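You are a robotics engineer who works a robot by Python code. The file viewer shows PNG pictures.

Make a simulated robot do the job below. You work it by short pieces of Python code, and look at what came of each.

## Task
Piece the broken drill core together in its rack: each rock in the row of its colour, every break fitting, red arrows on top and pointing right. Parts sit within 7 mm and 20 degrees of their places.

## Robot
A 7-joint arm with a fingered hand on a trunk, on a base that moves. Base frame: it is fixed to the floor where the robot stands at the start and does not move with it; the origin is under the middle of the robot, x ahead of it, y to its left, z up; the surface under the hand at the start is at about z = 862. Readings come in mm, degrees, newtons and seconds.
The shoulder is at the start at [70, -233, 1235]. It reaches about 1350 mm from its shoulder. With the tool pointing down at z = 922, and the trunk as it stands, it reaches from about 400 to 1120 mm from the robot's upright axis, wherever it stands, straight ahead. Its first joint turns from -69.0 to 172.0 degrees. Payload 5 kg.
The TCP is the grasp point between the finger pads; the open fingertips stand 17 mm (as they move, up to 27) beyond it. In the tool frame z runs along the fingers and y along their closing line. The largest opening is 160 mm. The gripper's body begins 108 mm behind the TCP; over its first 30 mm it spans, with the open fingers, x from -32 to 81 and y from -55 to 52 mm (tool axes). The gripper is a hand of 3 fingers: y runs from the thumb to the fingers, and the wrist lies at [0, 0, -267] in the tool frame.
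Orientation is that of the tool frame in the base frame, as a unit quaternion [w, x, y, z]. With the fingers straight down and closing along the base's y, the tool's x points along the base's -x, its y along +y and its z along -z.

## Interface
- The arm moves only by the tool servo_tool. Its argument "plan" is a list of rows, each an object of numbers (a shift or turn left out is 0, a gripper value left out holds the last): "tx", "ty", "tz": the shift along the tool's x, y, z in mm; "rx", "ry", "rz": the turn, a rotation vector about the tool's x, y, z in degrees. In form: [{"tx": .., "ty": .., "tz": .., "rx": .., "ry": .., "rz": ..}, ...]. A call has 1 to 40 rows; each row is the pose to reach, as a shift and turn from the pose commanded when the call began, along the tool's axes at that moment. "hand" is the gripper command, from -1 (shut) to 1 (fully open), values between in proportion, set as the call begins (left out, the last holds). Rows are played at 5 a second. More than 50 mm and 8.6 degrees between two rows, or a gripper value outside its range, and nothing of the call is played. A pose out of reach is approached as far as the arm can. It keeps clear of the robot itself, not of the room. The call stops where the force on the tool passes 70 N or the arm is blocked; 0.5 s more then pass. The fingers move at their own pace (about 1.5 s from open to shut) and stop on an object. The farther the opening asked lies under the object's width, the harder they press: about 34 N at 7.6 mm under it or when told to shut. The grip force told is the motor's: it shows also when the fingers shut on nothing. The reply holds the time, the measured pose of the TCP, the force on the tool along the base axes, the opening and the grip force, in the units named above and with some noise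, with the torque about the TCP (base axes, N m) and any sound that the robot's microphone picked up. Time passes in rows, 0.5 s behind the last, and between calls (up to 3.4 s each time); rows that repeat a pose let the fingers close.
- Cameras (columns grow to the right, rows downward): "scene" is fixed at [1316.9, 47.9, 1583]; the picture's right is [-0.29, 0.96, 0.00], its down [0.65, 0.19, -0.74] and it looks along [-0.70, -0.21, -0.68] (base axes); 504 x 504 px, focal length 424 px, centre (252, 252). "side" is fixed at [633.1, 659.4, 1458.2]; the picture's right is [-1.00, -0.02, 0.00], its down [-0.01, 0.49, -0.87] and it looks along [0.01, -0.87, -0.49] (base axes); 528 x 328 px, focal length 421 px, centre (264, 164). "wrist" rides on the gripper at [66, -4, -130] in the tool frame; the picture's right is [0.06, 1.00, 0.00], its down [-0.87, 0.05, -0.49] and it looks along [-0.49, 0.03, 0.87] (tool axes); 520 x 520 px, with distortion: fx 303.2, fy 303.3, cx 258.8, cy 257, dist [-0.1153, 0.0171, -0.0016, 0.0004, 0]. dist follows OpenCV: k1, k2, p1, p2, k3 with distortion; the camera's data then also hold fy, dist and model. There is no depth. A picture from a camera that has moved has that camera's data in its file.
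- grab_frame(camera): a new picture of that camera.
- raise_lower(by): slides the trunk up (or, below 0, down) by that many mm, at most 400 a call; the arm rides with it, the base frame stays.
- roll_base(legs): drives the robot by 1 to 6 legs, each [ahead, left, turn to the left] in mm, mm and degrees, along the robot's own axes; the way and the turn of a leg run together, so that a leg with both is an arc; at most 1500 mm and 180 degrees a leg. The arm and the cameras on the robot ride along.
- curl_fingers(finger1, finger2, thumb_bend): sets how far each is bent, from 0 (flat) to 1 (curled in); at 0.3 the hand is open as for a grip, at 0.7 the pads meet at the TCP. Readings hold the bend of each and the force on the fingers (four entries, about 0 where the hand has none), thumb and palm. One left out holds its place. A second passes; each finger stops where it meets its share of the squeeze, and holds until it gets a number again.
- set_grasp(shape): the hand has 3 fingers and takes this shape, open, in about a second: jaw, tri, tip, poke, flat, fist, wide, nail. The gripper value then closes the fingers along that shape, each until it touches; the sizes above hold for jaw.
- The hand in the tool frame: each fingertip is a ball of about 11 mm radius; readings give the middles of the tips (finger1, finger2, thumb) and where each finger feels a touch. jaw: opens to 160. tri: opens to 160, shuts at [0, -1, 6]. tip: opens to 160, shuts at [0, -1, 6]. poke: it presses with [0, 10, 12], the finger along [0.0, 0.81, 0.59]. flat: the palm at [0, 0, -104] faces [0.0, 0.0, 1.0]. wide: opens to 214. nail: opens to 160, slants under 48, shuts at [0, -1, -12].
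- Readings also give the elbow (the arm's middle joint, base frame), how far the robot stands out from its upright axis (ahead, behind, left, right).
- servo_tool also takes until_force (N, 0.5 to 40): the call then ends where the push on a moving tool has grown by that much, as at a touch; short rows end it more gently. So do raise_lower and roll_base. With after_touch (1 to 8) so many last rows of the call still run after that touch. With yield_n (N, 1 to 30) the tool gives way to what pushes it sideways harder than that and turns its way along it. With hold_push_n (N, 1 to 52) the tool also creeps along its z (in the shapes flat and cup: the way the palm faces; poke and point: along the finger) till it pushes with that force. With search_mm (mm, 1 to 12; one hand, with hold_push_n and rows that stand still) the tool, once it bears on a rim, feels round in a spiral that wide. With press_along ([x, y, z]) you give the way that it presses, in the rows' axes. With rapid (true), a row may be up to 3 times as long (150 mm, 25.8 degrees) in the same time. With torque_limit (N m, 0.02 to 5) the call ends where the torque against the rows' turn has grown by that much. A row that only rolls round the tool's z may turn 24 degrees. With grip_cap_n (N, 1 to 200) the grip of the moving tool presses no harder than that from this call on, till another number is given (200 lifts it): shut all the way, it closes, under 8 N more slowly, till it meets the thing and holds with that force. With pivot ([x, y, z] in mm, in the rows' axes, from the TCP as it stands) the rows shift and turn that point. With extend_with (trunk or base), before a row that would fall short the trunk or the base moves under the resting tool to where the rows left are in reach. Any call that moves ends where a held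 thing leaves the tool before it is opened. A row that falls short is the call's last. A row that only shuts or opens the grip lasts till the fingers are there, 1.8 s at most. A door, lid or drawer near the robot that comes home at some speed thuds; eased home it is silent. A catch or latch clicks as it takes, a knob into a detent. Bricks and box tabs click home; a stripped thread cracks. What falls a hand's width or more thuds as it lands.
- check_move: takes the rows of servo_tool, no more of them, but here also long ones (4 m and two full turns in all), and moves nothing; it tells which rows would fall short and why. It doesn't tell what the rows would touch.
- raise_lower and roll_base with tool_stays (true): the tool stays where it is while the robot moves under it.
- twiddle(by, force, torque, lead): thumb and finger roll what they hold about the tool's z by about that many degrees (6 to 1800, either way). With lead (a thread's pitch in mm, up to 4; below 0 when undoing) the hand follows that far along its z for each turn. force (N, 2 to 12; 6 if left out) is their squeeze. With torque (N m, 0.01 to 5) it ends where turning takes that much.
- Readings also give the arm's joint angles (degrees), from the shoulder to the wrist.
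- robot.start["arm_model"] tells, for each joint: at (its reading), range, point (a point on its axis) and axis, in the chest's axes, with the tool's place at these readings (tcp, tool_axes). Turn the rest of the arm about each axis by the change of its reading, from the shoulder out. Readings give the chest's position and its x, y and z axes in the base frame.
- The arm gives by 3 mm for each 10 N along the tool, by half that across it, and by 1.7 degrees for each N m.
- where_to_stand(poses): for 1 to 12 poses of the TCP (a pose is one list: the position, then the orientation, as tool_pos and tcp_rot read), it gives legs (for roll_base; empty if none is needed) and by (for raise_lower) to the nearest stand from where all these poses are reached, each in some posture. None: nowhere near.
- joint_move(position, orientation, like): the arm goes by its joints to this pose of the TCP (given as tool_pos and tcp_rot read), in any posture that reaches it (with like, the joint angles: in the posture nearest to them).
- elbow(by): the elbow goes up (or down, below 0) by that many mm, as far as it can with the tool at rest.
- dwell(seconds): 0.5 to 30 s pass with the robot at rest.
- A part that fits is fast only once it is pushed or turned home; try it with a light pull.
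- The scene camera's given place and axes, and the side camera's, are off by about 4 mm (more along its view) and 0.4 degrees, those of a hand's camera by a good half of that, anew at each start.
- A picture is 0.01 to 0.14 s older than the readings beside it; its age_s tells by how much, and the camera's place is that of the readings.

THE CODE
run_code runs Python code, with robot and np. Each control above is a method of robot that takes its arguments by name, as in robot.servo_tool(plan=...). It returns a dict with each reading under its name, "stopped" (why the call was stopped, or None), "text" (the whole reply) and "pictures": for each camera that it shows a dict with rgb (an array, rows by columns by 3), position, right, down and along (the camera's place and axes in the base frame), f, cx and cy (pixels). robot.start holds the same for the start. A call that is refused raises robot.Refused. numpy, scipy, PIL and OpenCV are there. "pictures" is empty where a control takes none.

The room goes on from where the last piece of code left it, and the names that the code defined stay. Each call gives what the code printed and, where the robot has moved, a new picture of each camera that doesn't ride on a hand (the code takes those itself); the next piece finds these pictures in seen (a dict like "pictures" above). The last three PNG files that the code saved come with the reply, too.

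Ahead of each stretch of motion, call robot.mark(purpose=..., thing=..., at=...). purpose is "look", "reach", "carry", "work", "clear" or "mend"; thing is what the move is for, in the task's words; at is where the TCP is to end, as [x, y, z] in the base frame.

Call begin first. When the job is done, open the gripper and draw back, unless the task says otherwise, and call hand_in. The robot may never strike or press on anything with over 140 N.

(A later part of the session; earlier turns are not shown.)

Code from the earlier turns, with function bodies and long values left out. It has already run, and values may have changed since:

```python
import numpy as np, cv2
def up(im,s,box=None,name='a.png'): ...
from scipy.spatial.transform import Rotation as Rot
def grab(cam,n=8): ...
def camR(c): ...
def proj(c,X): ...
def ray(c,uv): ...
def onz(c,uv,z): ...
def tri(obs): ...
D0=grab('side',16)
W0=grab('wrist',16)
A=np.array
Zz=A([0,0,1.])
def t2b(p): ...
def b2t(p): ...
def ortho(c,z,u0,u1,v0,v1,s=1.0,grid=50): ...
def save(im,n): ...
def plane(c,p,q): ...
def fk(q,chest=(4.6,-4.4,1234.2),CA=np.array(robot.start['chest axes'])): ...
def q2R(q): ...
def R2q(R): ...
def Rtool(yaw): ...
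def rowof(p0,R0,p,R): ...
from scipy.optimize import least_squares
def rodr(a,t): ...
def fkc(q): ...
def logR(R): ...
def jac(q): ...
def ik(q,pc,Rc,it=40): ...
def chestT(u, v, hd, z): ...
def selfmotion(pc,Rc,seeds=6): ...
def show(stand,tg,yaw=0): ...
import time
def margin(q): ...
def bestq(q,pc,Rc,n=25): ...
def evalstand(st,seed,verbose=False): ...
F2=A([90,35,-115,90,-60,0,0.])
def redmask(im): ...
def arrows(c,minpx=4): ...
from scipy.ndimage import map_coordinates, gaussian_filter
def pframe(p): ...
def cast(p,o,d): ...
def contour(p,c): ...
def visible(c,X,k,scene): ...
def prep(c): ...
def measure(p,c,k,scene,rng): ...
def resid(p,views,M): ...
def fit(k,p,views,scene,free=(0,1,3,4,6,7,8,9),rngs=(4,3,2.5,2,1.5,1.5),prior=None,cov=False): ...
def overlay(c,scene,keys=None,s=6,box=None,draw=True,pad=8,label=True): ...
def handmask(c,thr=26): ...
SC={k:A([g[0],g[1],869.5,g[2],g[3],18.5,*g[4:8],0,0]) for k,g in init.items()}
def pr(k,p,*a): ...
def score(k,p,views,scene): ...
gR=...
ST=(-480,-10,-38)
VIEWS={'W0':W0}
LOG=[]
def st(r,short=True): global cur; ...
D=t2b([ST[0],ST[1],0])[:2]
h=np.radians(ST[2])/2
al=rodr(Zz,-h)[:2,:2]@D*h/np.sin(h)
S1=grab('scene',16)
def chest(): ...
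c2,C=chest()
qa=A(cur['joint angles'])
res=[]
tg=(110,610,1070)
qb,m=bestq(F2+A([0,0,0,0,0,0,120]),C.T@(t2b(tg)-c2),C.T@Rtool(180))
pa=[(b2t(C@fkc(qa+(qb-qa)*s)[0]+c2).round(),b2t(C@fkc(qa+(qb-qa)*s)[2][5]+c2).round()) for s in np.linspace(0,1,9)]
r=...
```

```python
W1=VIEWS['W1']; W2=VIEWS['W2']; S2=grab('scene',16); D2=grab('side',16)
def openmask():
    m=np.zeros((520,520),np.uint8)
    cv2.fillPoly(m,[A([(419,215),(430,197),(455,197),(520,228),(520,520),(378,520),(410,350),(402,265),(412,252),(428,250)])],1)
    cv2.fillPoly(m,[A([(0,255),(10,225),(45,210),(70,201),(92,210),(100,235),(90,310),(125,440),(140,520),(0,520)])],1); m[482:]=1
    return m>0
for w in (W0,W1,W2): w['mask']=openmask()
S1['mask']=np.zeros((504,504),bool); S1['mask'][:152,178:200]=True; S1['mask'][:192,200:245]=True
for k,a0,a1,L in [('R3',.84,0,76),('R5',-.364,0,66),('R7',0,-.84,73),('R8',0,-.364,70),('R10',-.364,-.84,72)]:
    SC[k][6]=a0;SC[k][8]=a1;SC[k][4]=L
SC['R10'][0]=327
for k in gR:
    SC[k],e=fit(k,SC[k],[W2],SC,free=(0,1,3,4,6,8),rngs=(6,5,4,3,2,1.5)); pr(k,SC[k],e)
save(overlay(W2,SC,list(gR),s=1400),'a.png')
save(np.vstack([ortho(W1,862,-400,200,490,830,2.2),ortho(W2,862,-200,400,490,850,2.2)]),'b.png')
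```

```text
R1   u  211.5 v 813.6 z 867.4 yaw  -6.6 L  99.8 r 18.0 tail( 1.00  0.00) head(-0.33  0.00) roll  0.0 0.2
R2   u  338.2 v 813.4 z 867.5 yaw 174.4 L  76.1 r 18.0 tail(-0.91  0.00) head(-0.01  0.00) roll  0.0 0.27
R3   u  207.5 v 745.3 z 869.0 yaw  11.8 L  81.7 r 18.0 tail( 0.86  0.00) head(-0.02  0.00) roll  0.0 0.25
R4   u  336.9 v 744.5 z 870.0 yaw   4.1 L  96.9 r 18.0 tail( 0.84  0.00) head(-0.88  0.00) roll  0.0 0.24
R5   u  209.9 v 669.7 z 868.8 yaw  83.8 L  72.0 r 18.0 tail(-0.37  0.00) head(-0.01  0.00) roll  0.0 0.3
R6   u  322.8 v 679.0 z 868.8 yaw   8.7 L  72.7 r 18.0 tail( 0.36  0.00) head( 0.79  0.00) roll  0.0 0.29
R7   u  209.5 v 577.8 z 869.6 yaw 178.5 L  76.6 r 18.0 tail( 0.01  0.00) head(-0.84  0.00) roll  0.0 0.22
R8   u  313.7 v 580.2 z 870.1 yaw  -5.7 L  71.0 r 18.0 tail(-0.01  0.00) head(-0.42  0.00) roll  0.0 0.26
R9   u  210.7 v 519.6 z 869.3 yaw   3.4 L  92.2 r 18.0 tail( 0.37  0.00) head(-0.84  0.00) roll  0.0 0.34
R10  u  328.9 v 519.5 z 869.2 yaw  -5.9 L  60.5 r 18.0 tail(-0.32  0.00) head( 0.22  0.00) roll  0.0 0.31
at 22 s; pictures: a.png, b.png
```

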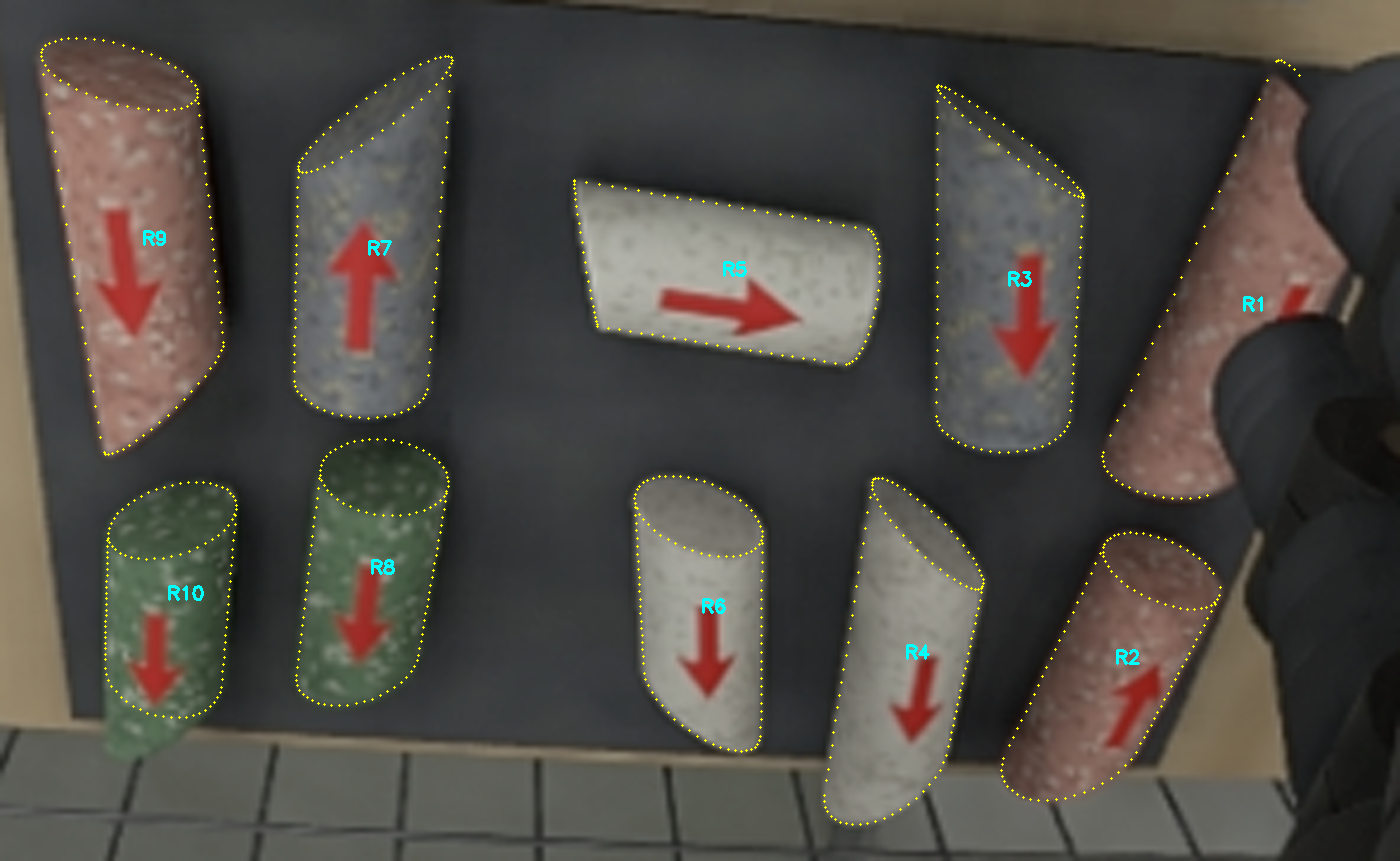

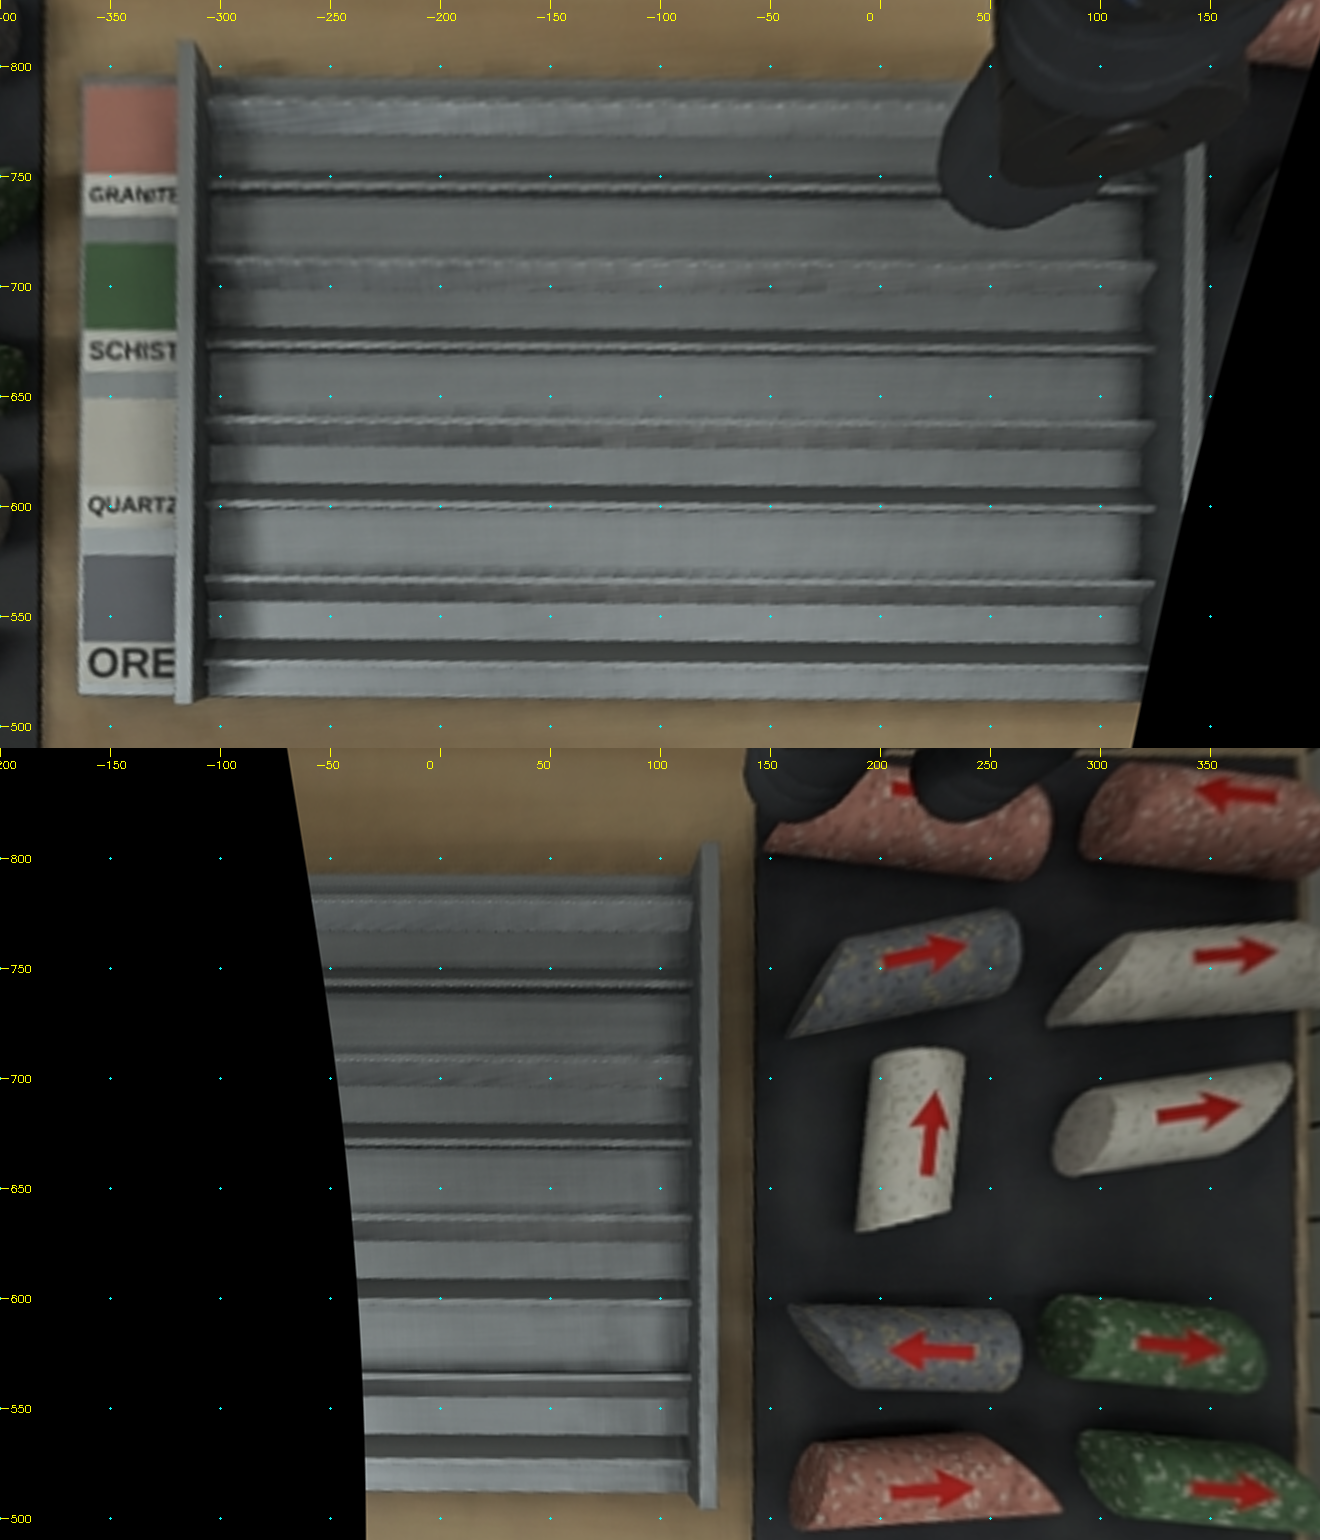

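```python
CH={'red':['L10','R1','L1','R9','R2'],'green':['R8','R10','L4','L9','L6'],'white':['L8','R6','R4','L3','R5'],'ore':['R7','L2','L7','L5','R3']}
SL={'red':[0,.839,-.364,.364,-.839,0],'green':[0,-.364,-.839,.839,.364,0],'white':[0,.364,.839,-.839,-.364,0],'ore':[0,-.839,.364,-.364,.839,0]}
for col in CH:
    for i,k in enumerate(CH[col]): SC[k][6]=SL[col][i]; SC[k][8]=SL[col][i+1]; SC[k][2]=869.5
SC['R10'][[0,1,3,4]]=[335,520,-3,74]; SC['R1'][4]=96
SC['R10'],e=fit('R10',SC['R10'],[W2],SC,free=(0,1,3,4)); pr('R10',SC['R10'],e)
# static model
G=dict(phi=-0.2,uL=-303.5,uR=116.,t=8.,zw=892.,zf=862.,v0=513.,v1=794.,ulab=-364.,zm=851.,aL=-631.,bL=-384.,cL=487.,dL=855.,aR=145.,bR=392.,cR=485.,dR=853.,phm=-0.2)
def segs(G):
    S=[]; g=type('o',(),G)
    def add(a,b,n,ph,nm):
        s=np.linspace(.06,.94,n)[:,None]; X=A(a)*(1-s)+A(b)*s; R=rodr(Zz,np.radians(ph)); o=A([-90,650,0]); S.append((t2b((X-o)@R.T+o),t2b(R@(A(b)-A(a))/np.linalg.norm(A(b)-A(a))),nm))
    for u,nm in ((g.uL,'wLi'),(g.uL-g.t,'wLo'),(g.uR,'wRi'),(g.uR+g.t,'wRo')): add((u,g.v0,g.zw),(u,g.v1,g.zw),24,g.phi,nm)
    add((g.ulab,g.v0,g.zf),(g.uR,g.v0,g.zf),30,g.phi,'near'); add((g.ulab,g.v1,g.zf),(g.uR,g.v1,g.zf),30,g.phi,'far'); add((g.ulab,g.v0,g.zf),(g.ulab,g.v1,g.zf),24,g.phi,'lab')
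    for a,b,c,d,nm in ((g.aL,g.bL,g.cL,g.dL,'L'),(g.aR,g.bR,g.cR,g.dR,'R')):
        add((a,c,g.zm),(a,d,g.zm),24,g.phm,'a'+nm); add((b,c,g.zm),(b,d,g.zm),24,g.phm,'b'+nm); add((a,c,g.zm),(b,c,g.zm),18,g.phm,'c'+nm); add((a,d,g.zm),(b,d,g.zm),18,g.phm,'d'+nm)
    return np.vstack([s[0] for s in S]),np.vstack([np.tile(s[1],(len(s[0]),1)) for s in S]),np.concatenate([[s[2]]*len(s[0]) for s in S])
def showsegs(c,s=2.4,box=None):
    box=box or (0,0,c['rgb'].shape[1],c['rgb'].shape[0]); im=overlay(c,SC,s=s,box=box,label=False)
    X,T,N=segs(G); V=visible(c,X,None,{})
    for q in (proj(c,X[V])-box[:2])*s: cv2.circle(im,(int(q[0]),int(q[1])),1,(255,0,255),-1)
    return im
# wall-top corners
def P(c,*uv): return (c,A(uv,float))
print('Lwall near',[(b2t(x[0]).round(1),x[1]) for x in [tri([P(W0,240+752/4,110+108/4),P(W1,729/2,121/2)])]])
print('Lwall far',[(b2t(x[0]).round(1),x[1]) for x in [tri([P(W0,240+84/4,110+668/4),P(W1,638/2,557/2)])]])
save(showsegs(W1),'a.png'); save(showsegs(W2),'b.png'); save(showsegs(S1,3.5,(50,130,400,470)),'c.png')
```

```text
R10  u  336.9 v 518.9 z 869.5 yaw  -5.6 L  77.5 r 18.0 tail(-0.36  0.00) head(-0.84  0.00) roll  0.0 0.29
Lwall near [(array([-298.6,  516.6,  893.8]), [array([ 0.2, -1.1]), array([0.7, 1. ])])]
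Lwall far [(array([-308.2,  801.6,  871.9]), [array([0. , 0.4]), array([-0.2, -0.3])])]
code10:36: RuntimeWarning: invalid value encountered in cast
  iu=np.clip(uv.astype(int),0,[W-1,H-1]); v&=~c['mask'][iu[:,1],iu[:,0]]
at 22 s; pictures: a.png, b.png, c.png
```

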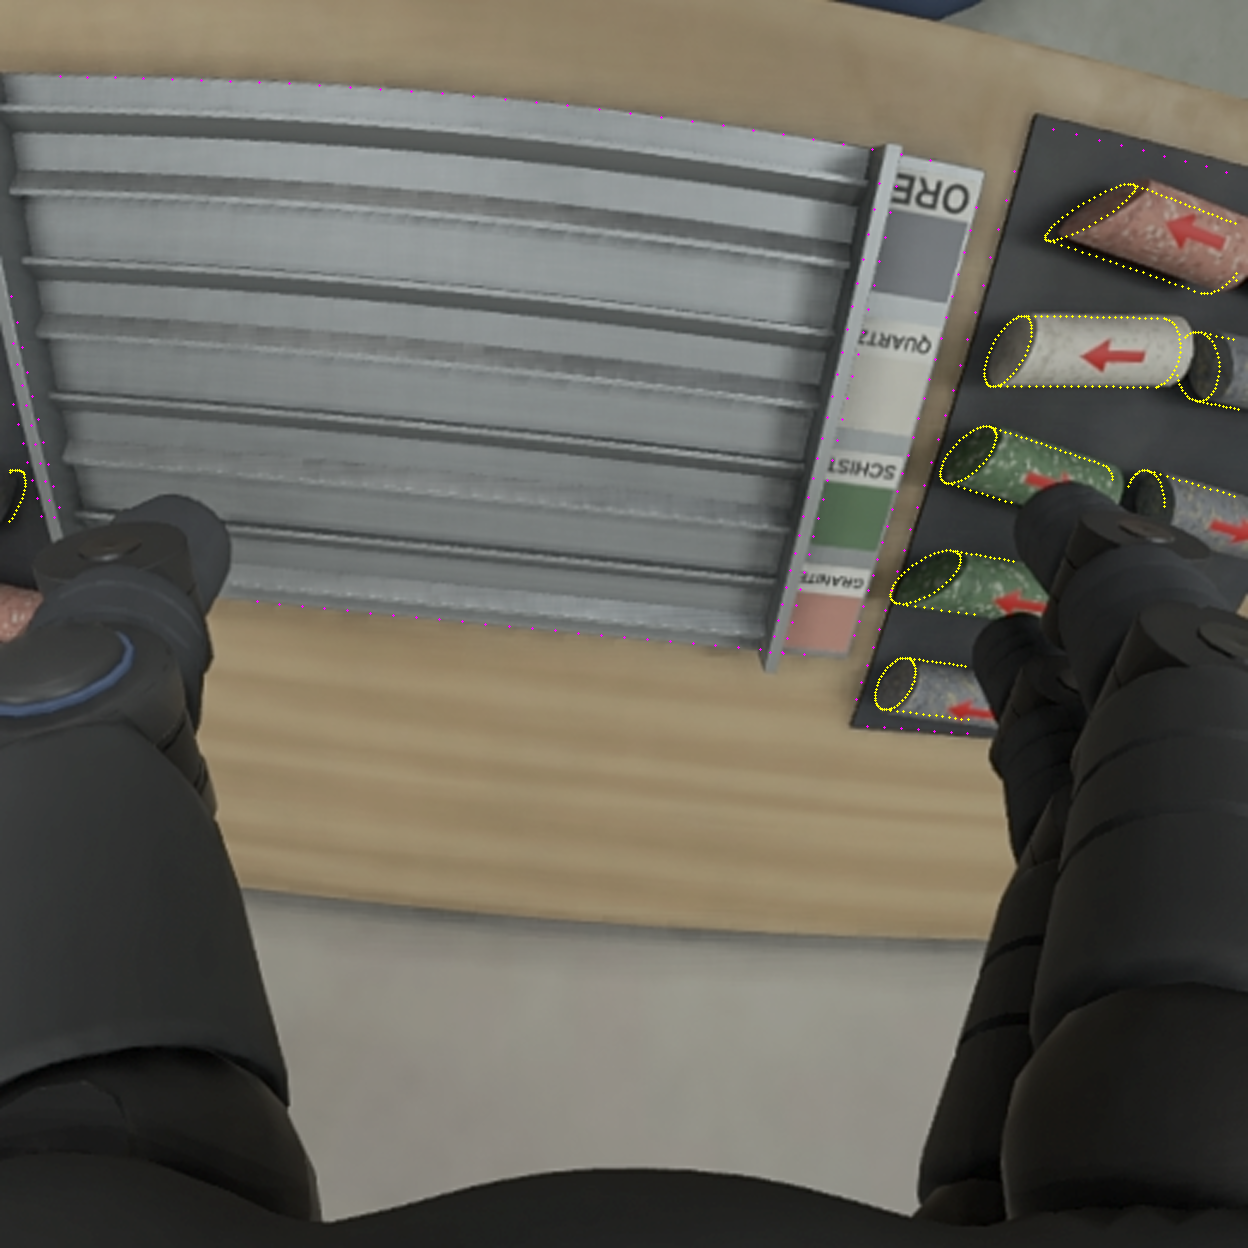

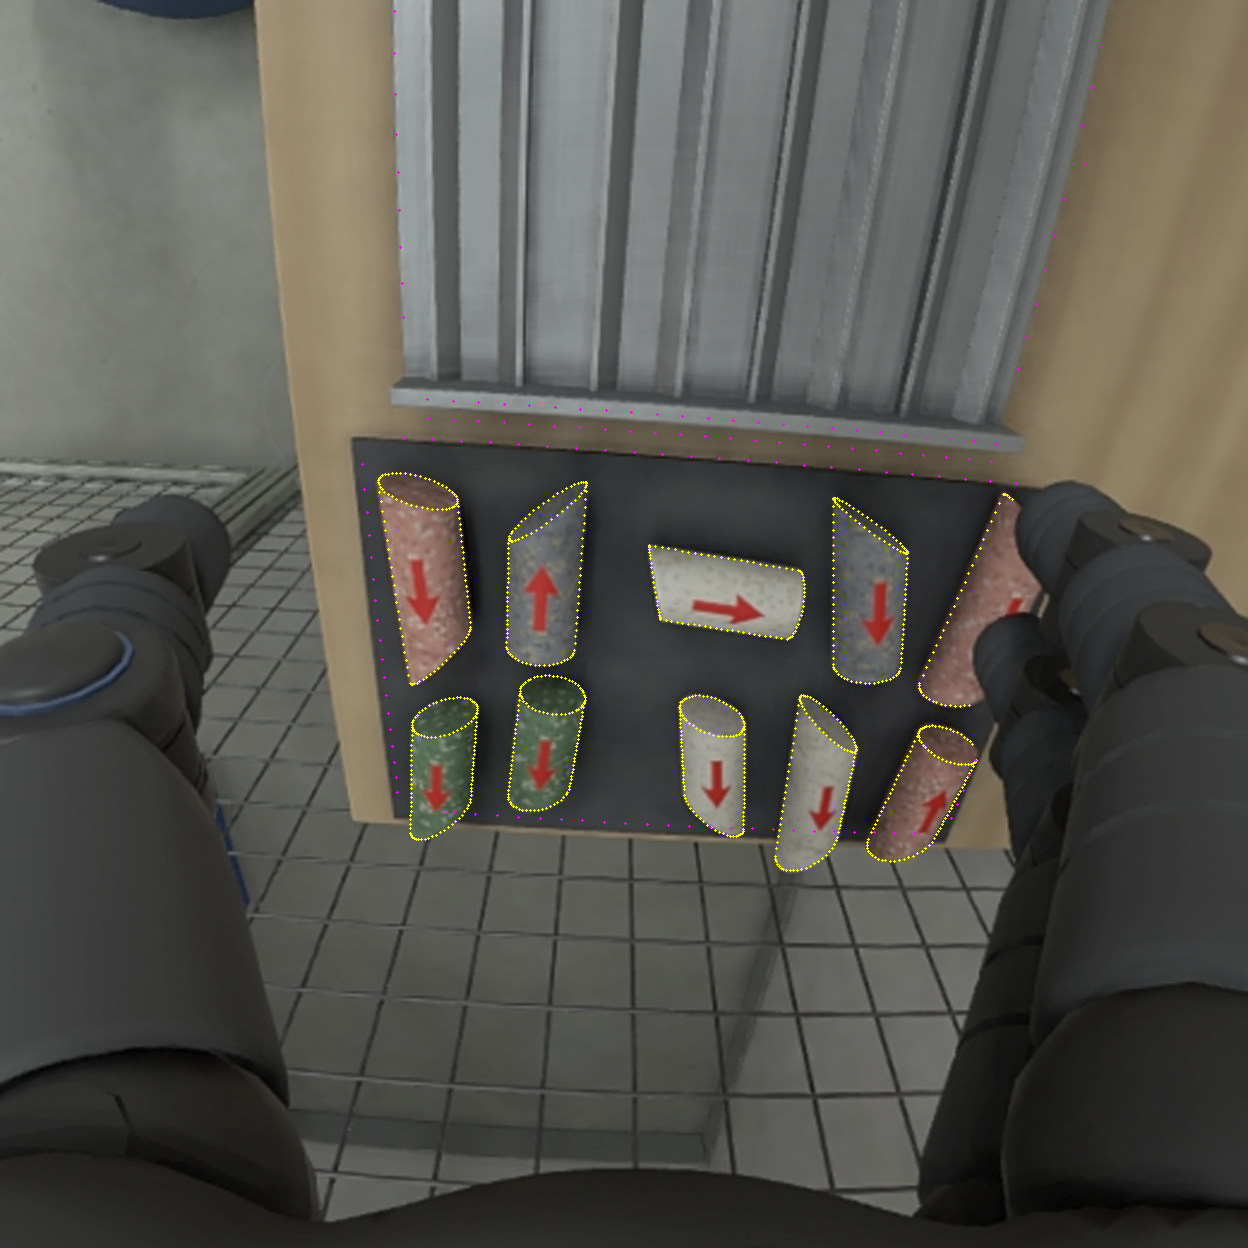

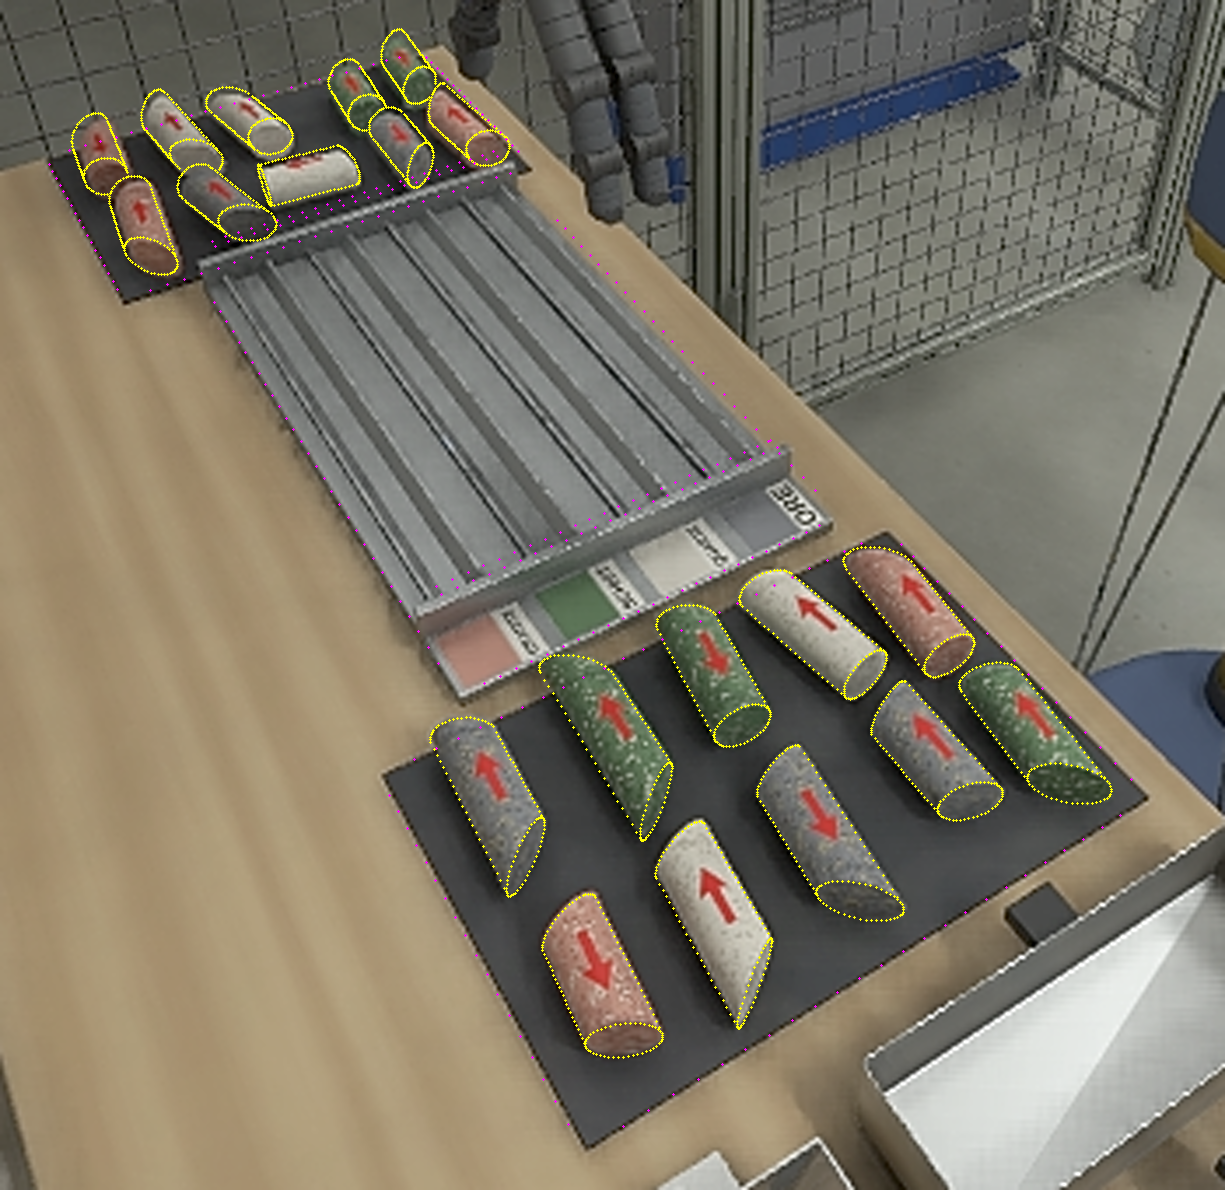

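```python
import warnings; warnings.filterwarnings('ignore')
CAL={'scene':np.zeros(6),'side':np.zeros(6),'wrist':np.zeros(6)}
def camname(c): return 'wrist' if 'dist' in c else ('scene' if c['rgb'].shape[0]==504 else 'side')
def corrected(c,x,y=None):
    if 'raw' not in c:
        U,_,Vt=np.linalg.svd(camR(c)); c['raw']=(A(c['position'],float).copy(),U@Vt)
    p,R=c['raw']; x=x if y is None else x+y
    Rn=Rot.from_rotvec(np.radians(x[3:])).as_matrix()@R
    d=dict(c); d['position']=p+R.T@x[:3]; d['right'],d['down'],d['along']=Rn; return d
def applycal(c):
    prep(c); c.update(corrected(c,CAL[camname(c)],c.get('dev'))); return c
def rp(u,v,z,ph):
    o=A([-90,650,0]); return t2b(rodr(Zz,np.radians(ph))@(A([u,v,z])-o)+o)
def pts(G):
    g=type('o',(),G); m=lambda u,v:rp(u,v,g.zm,g.phm); k=lambda u,v,z:rp(u,v,z,g.phi)
    return [m(g.bL,g.dL),m(g.bL,g.cL),m(g.aL,g.cL),m(g.aL,g.dL),m(g.aR,g.cR),m(g.aR,g.dR),m(g.bR,g.cR),m(g.bR,g.dR),k(g.ulab,g.v0,g.zf),k(g.ulab,g.v1,g.zf),k(g.uL-g.t,g.v0,g.zw),k(g.uL-g.t,g.v1,g.zw),k(g.uR+g.t,g.v0,g.zw),k(g.uR,g.v0,g.zw),k(g.uR+g.t,g.v1,g.zw),k(g.uL,g.v0,g.zw),k(g.uL,g.v1,g.zw)]
VS={'S':S1,'D':D0,'W0':W0,'W1':W1,'W2':W2}
OB=[dict(S=(159.2,351.7),W0=(268.5,315.5),W1=(354.5,303)),dict(S=(303,281.7),D=(275.8,254.5),W0=(463.5,163),W1=(431.5,47.5)),dict(S=(378.3,357.8),D=(183,325)),dict(S=(218,458.7),D=(80.8,235)),
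dict(S=(55+1178/8,130+388/8),D=(285+862/8,95+557/8),W2=(146.5,182)),dict(S=(55+243/8,130+697/8),D=(285+80/8,95+273/8)),dict(S=(55+915/8,130+125/8),W2=(165,341)),dict(S=(55+72/8,130+362/8),W2=(394,351)),
dict(S=(95+1158/6,165+688/6),D=(70+1208/6,170+423/6),W0=(240+803/4,110+236/4),W1=(410,71)),dict(S=(95+521/6,165+985/6),D=(70+727/6,170+138/6),W0=(240+190/4,110+722/4),W1=(354,273.5)),
dict(W0=(240+765/4,110+122/4),W1=(376,61),S=(95+1086/6,165+562/6),D=(70+1305/6,170+300/6)),dict(W0=(240+97/4,110+683/4),W1=(324.5,279.5),S=(95+449/6,165+848/6),D=(70+817/6,170+42/6)),
dict(W2=(163.5,167.5)),dict(W2=(163.5,161.5),S=(95+614/6,165+75/6),D=(285+757/8,95+482/8)),dict(W2=(425.5,188),S=(95+70/6,165+238/6),D=(285+157/8,95+260/8)),dict(W0=(240+752/4,110+108/4),W1=(369,60.5)),dict(W0=(240+84/4,110+668/4),W1=(319,278.5))]
GK=list(G); SG=dict(scene=A([4,4,6,.4,.4,.4]),side=A([4,4,6,.4,.4,.4]),wrist=A([2,2,3,.25,.25,.25]))
for c in VS.values(): corrected(c,np.zeros(6))
def f(x):
    g=dict(zip(GK,x[18:])); cal=dict(scene=x[:6],side=x[6:12],wrist=x[12:18]); cs={n:corrected(c,cal[camname(c)]) for n,c in VS.items()}; X=pts(g)
    r=[(proj(cs[n],X[i])-uv)/0.5 for i,o in enumerate(OB) for n,uv in o.items()]
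    return np.r_[np.concatenate(r),np.concatenate([cal[n]/SG[n] for n in cal])]
s=least_squares(f,np.r_[np.zeros(18),[G[k] for k in GK]],loss='soft_l1')
print(s.x[:18].round(2).reshape(3,6)); G=dict(zip(GK,s.x[18:])); print({k:round(v,1) for k,v in G.items()}); print((s.fun[:-18]*.5).round(1))
print(dict(zip(GK,np.sqrt(np.diag(np.linalg.inv(s.jac.T@s.jac)))[18:].round(1))))
CAL=dict(scene=s.x[:6],side=s.x[6:12],wrist=s.x[12:18])
for c in VS.values(): applycal(c)
```

```text
[[-1.310e+00  9.900e-01 -2.164e+01 -1.000e-02 -1.700e-01 -1.900e-01]
 [-7.770e+00 -1.220e+00 -1.471e+01  1.500e-01 -2.700e-01 -0.000e+00]
 [ 6.700e-01  3.100e-01  4.140e+00  7.000e-02  2.000e-02 -1.900e-01]]
{'phi': np.float64(-0.4), 'uL': np.float64(-305.8), 'uR': np.float64(115.3), 't': np.float64(7.0), 'zw': np.float64(882.2), 'zf': np.float64(856.3), 'v0': np.float64(514.9), 'v1': np.float64(795.7), 'ulab': np.float64(-365.9), 'zm': np.float64(848.8), 'aL': np.float64(-639.7), 'bL': np.float64(-387.1), 'cL': np.float64(484.7), 'dL': np.float64(858.3), 'aR': np.float64(147.8), 'bR': np.float64(402.2), 'cR': np.float64(483.0), 'dR': np.float64(856.7), 'phm': np.float64(-0.3)}
[-0.   0.1  0.4  0.8 -0.1 -0.5  0.3  0.2 -0.1 -0.6  0.2  0.1 -0.7 -0.3
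 -0.1  0.3  0.  -0.1 -0.1 -0.  -0.1 -0.1  0.   0.   0.4 -0.1  0.3 -0.1
  0.3 -0.3 -0.   0.   0.3 -0.2 -0.  -0.1 -1.   0.5 -0.1  0.1  0.1 -0.4
  0.2 -0.1  0.3 -0.7  0.4  0.2 -0.2  0.4 -0.   0.5  0.1  0.4 -0.8 -0.5
 -0.2  0.9 -0.6  0.2 -0.  -0.1 -0.5  0.4  0.3 -0.3 -1.3 -0.3  0.1 -0.8
 -0.3  0.3  0.3  0.2 -0.2 -0.5 -0.2 -0.3  0.1 -0.1  0.2  0.1  0.2  0.4
  0.4  0.1  0.1 -0.   0.3 -0.4  0.2  0.6 -0.4  0.3]
{'phi': np.float64(0.1), 'uL': np.float64(0.8), 'uR': np.float64(0.9), 't': np.float64(0.6), 'zw': np.float64(3.4), 'zf': np.float64(3.5), 'v0': np.float64(0.9), 'v1': np.float64(1.0), 'ulab': np.float64(1.2), 'zm': np.float64(3.5), 'aL': np.float64(2.5), 'bL': np.float64(1.2), 'cL': np.float64(1.2), 'dL': np.float64(1.6), 'aR': np.float64(1.0), 'bR': np.float64(2.1), 'cR': np.float64(1.4), 'dR': np.float64(1.7), 'phm': np.float64(0.2)}
at 22 s; pictures: none, as the robot has not moved
```

```python
def edge_meas(c,X,T,V,rng):
    prep(c); idx=np.nonzero(V)[0]
    if len(idx)<6: return None
    uv=proj(c,X[idx]); t=proj(c,X[idx]+0.1*T[idx])-uv; sc=np.linalg.norm(t,axis=1)*10; t/=np.linalg.norm(t,axis=1,keepdims=True); n=np.stack([-t[:,1],t[:,0]],1)
    ds=np.arange(-rng-.75,rng+.76,0.25); prof=0
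    for dt in (-2,-1,0,1,2):
        q=uv[:,None]+n[:,None]*ds[None,:,None]+t[:,None]*dt-0.5
        prof=prof+np.stack([map_coordinates(g,[q[...,1],q[...,0]],order=1,mode='nearest') for g in c['g']],-1)/5
    Gd=np.linalg.norm(prof[:,6:]-prof[:,:-6],axis=-1); dm=ds[3:-3]
    j=(Gd*np.exp(-0.5*(dm/(rng*0.8))**2)).argmax(1); ar=np.arange(len(idx))
    for it in range(3):
        jm=np.clip(j,1,len(dm)-2); j=jm+np.argmax(np.stack([Gd[ar,jm-1],Gd[ar,jm],Gd[ar,jm+1]]),0)-1
    jm=np.clip(j,1,len(dm)-2); den=Gd[ar,jm-1]-2*Gd[ar,jm]+Gd[ar,jm+1]; off=np.clip(0.5*(Gd[ar,jm-1]-Gd[ar,jm+1])/np.minimum(den,-1e-6),-1,1)
    return idx,uv+n*(dm[jm]+off*.25)[:,None],n,np.clip(Gd[ar,jm]/35,0,1)*(j==jm)
import scipy.sparse as sp
ALL=list(SC); LEN={k:SC[k][4] for k in ALL}
# instances: name -> piece key, params ; each view has 'inst': {key:instname}
INST={k:SC[k] for k in ALL}; IKEY={k:k for k in ALL}; ONMAT={k:True for k in ALL}
GLOB=dict(zc=867.,r=18.,zr=876.)
for c in VS.values(): c['inst']={k:k for k in ALL}
def scene_of(c): return {k:INST[n] for k,n in c['inst'].items()}
def segvis(c,X,N):
    V=visible(c,X,None,{})
    d=X-c['position']; t=np.linalg.norm(d,axis=1); d=d/t[:,None]
    for p in scene_of(c).values():
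        pp=p.copy(); pp[5]+=5; pp[4]+=10; V&=~(cast(pp,c['position'],d)[0]<t+15)
    if camname(c)!='wrist': V&=~np.isin(N,['wLi','wLo','wRi','wRo','aR','lab','near' if camname(c)=='side' else 'far'])
    return V
def BA(views,rngs=(3,2,1.5),verbose=True):
    global G
    for rg in rngs:
        names=sorted({n for c in views.values() for n in c['inst'].values()}); wv=[n for n,c in views.items() if camname(c)=='wrist']
        x0=np.r_[CAL['scene'],CAL['side'],CAL['wrist'],[G[k] for k in GK],GLOB['zc'],GLOB['r'],GLOB['zr'],[LEN[k] for k in ALL],np.concatenate([INST[n][[0,1,3]] for n in names]),np.concatenate([views[n].get('dev',np.zeros(6)) for n in wv])]
        iG=18; iZ=iG+len(GK); iL=iZ+3; iI=iL+20; iD=iI+3*len(names); ci=dict(scene=0,side=6,wrist=12)
        def inst(x,n):
            p=INST[n].copy(); j=iI+3*names.index(n); p[[0,1,3]]=x[j:j+3]; p[2]=x[iZ] if ONMAT[n] else x[iZ+2]; p[5]=x[iZ+1]; p[4]=x[iL+ALL.index(IKEY[n])]; return p
        def cam(x,vn):
            c=views[vn]; j=ci[camname(c)]; return corrected(c,x[j:j+6],x[iD+6*wv.index(vn):][:6] if vn in wv else None)
        blocks=[]
        for vn,c in views.items():
            cc=list(range(ci[camname(c)],ci[camname(c)]+6)); sc=scene_of(c); w=1 if vn in wv else .7
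            X,T,N=segs(G); m=edge_meas(c,X,T,segvis(c,X,N),rg)
            if m is not None: blocks.append((vn,None,m,cc+list(range(iG,iZ)),w))
            for k,n in c['inst'].items():
                if k in c.get('skip',()): continue
                m=measure(INST[n],c,k,sc,rg*(1 if vn in wv else .8))
                if m is not None: j=iI+3*names.index(n); blocks.append((vn,n,m,cc+[iZ,iZ+1,iZ+2,iL+ALL.index(k),j,j+1,j+2],w*.6))
        def rb(x,b):
            c=cam(x,b[0]); m=b[2]; X=(segs(dict(zip(GK,x[iG:iZ])))[0] if b[1] is None else contour(inst(x,b[1]),c)[0])[m[0]]
            return ((proj(c,X)-m[1])*m[2]).sum(1)*m[3]
        x=x0.copy(); n=len(x); pw=np.full(n,1/30.); pm=x0.copy(); pm[:18]=0; pm[iD:]=0
        pw[:18]=1/np.r_[4,4,15,.4,.4,.4,4,4,15,.4,.4,.4,2,2,4,.25,.25,.25]; pw[iD:]=1/np.tile([.3,.3,.3,.05,.05,.05],len(wv))
        Js=[]
        for b in blocks:
            r0=rb(x,b); J=[]
            for j in b[3]: xx=x.copy(); xx[j]+=.01; J.append((rb(xx,b)-r0)/.01)
            J=A(J).T; cols=list(b[3])
            if b[0] in wv: J=np.hstack([J,J[:,:6]]); cols+=list(range(iD+6*wv.index(b[0]),iD+6*wv.index(b[0])+6))
            Js.append((r0,J,cols,b[4]))
        dx=np.zeros(n)
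        for it in range(8):
            H=np.diag(pw**2); g=pw**2*(x-pm)
            for r0,J,cols,w in Js:
                r=r0+J@dx[cols]; ww=w*w/(1+(r/max(.4,rg/3))**2); H[np.ix_(cols,cols)]+=J.T@(J*ww[:,None]); g[cols]+=J.T@(ww*r0)
            dx=-np.linalg.solve(H,g)
        x=x+dx; sd=np.sqrt(np.diag(np.linalg.inv(H)))
        for nm in ci: CAL[nm]=x[ci[nm]:ci[nm]+6].copy()
        G=dict(zip(GK,x[iG:iZ])); GLOB.update(zc=x[iZ],r=x[iZ+1],zr=x[iZ+2])
        for i,k in enumerate(ALL): LEN[k]=x[iL+i]
        for nm in names: INST[nm][:]=inst(x,nm)
        for i,vn in enumerate(wv): views[vn]['dev']=x[iD+6*i:iD+6*i+6].copy()
        for c in views.values(): applycal(c)
    if verbose:
        np.set_printoptions(suppress=True,linewidth=200)
        print(x[:18].round(2).reshape(3,6)); print('sd',sd[12:18].round(2)); print(' '.join('%s %.1f(%.1f)'%(k,G[k],sd[iG+i]) for i,k in enumerate(GK)),'phi %.2f'%G['phi']); print({k:round(float(v),2) for k,v in GLOB.items()},sd[iZ:iL].round(2))
        for col in CH: print(col,[round(float(LEN[k]),1) for k in CH[col]],round(sum(LEN[k] for k in CH[col]),1))
        print('inner',round(G['uR']-G['uL'],1),'rms',{vn:round(float(np.sqrt(np.mean(np.minimum(np.concatenate([r0+J@dx[cols] for (r0,J,cols,w),b in zip(Js,blocks) if b[0]==vn])**2,1)))),2) for vn in views})
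for k in ALL:
    SC[k][2]=867
    SC[k][:],e=fit(k,SC[k],[S1,D0,W0,W1] if k[0]=='L' else [W2],SC,free=(0,1,3,4),rngs=(4,3,2)); LEN[k]=SC[k][4]
t=time.time(); BA(VS,rngs=(2.5,2,2,1.5,1.5)); print(time.time()-t)
save(showsegs(W1),'a.png'); save(showsegs(W2),'b.png'); save(showsegs(S1,3.5,(50,130,400,470)),'c.png')
```

```text
[[  0.67  -0.05 -17.5   -0.04  -0.07  -0.1 ]
 [ -5.06  -0.81 -11.24   0.07  -0.17   0.06]
 [  0.75   0.81   4.03  -0.06  -0.11  -0.03]]
sd [0.94 1.35 2.18 0.1  0.12 0.12]
phi -0.3(0.1) uL -304.7(1.1) uR 114.7(0.8) t 7.6(0.2) zw 885.0(2.8) zf 860.1(3.0) v0 514.8(0.6) v1 794.4(1.2) ulab -364.2(1.3) zm 850.1(2.7) aL -638.4(2.3) bL -385.5(1.2) cL 483.4(0.9) dL 857.3(1.5) aR 147.1(0.9) bR 400.4(2.1) cR 483.3(0.9) dR 856.4(1.6) phm -0.3(0.1) phi -0.29
{'zc': 870.17, 'r': 18.07, 'zr': 876.0} [ 2.66  0.1  30.  ]
red [80.9, 95.7, 70.6, 90.5, 75.0] 412.7
green [70.0, 75.4, 101.1, 69.9, 86.2] 402.5
white [91.1, 70.7, 95.5, 86.3, 70.7] 414.4
ore [75.4, 91.1, 75.4, 90.4, 80.1] 412.4
inner 419.4 rms {'S': 0.22, 'D': 0.23, 'W0': 0.21, 'W1': 0.23, 'W2': 0.2}
8.24297571182251
at 22 s; pictures: a.png, b.png, c.png
```

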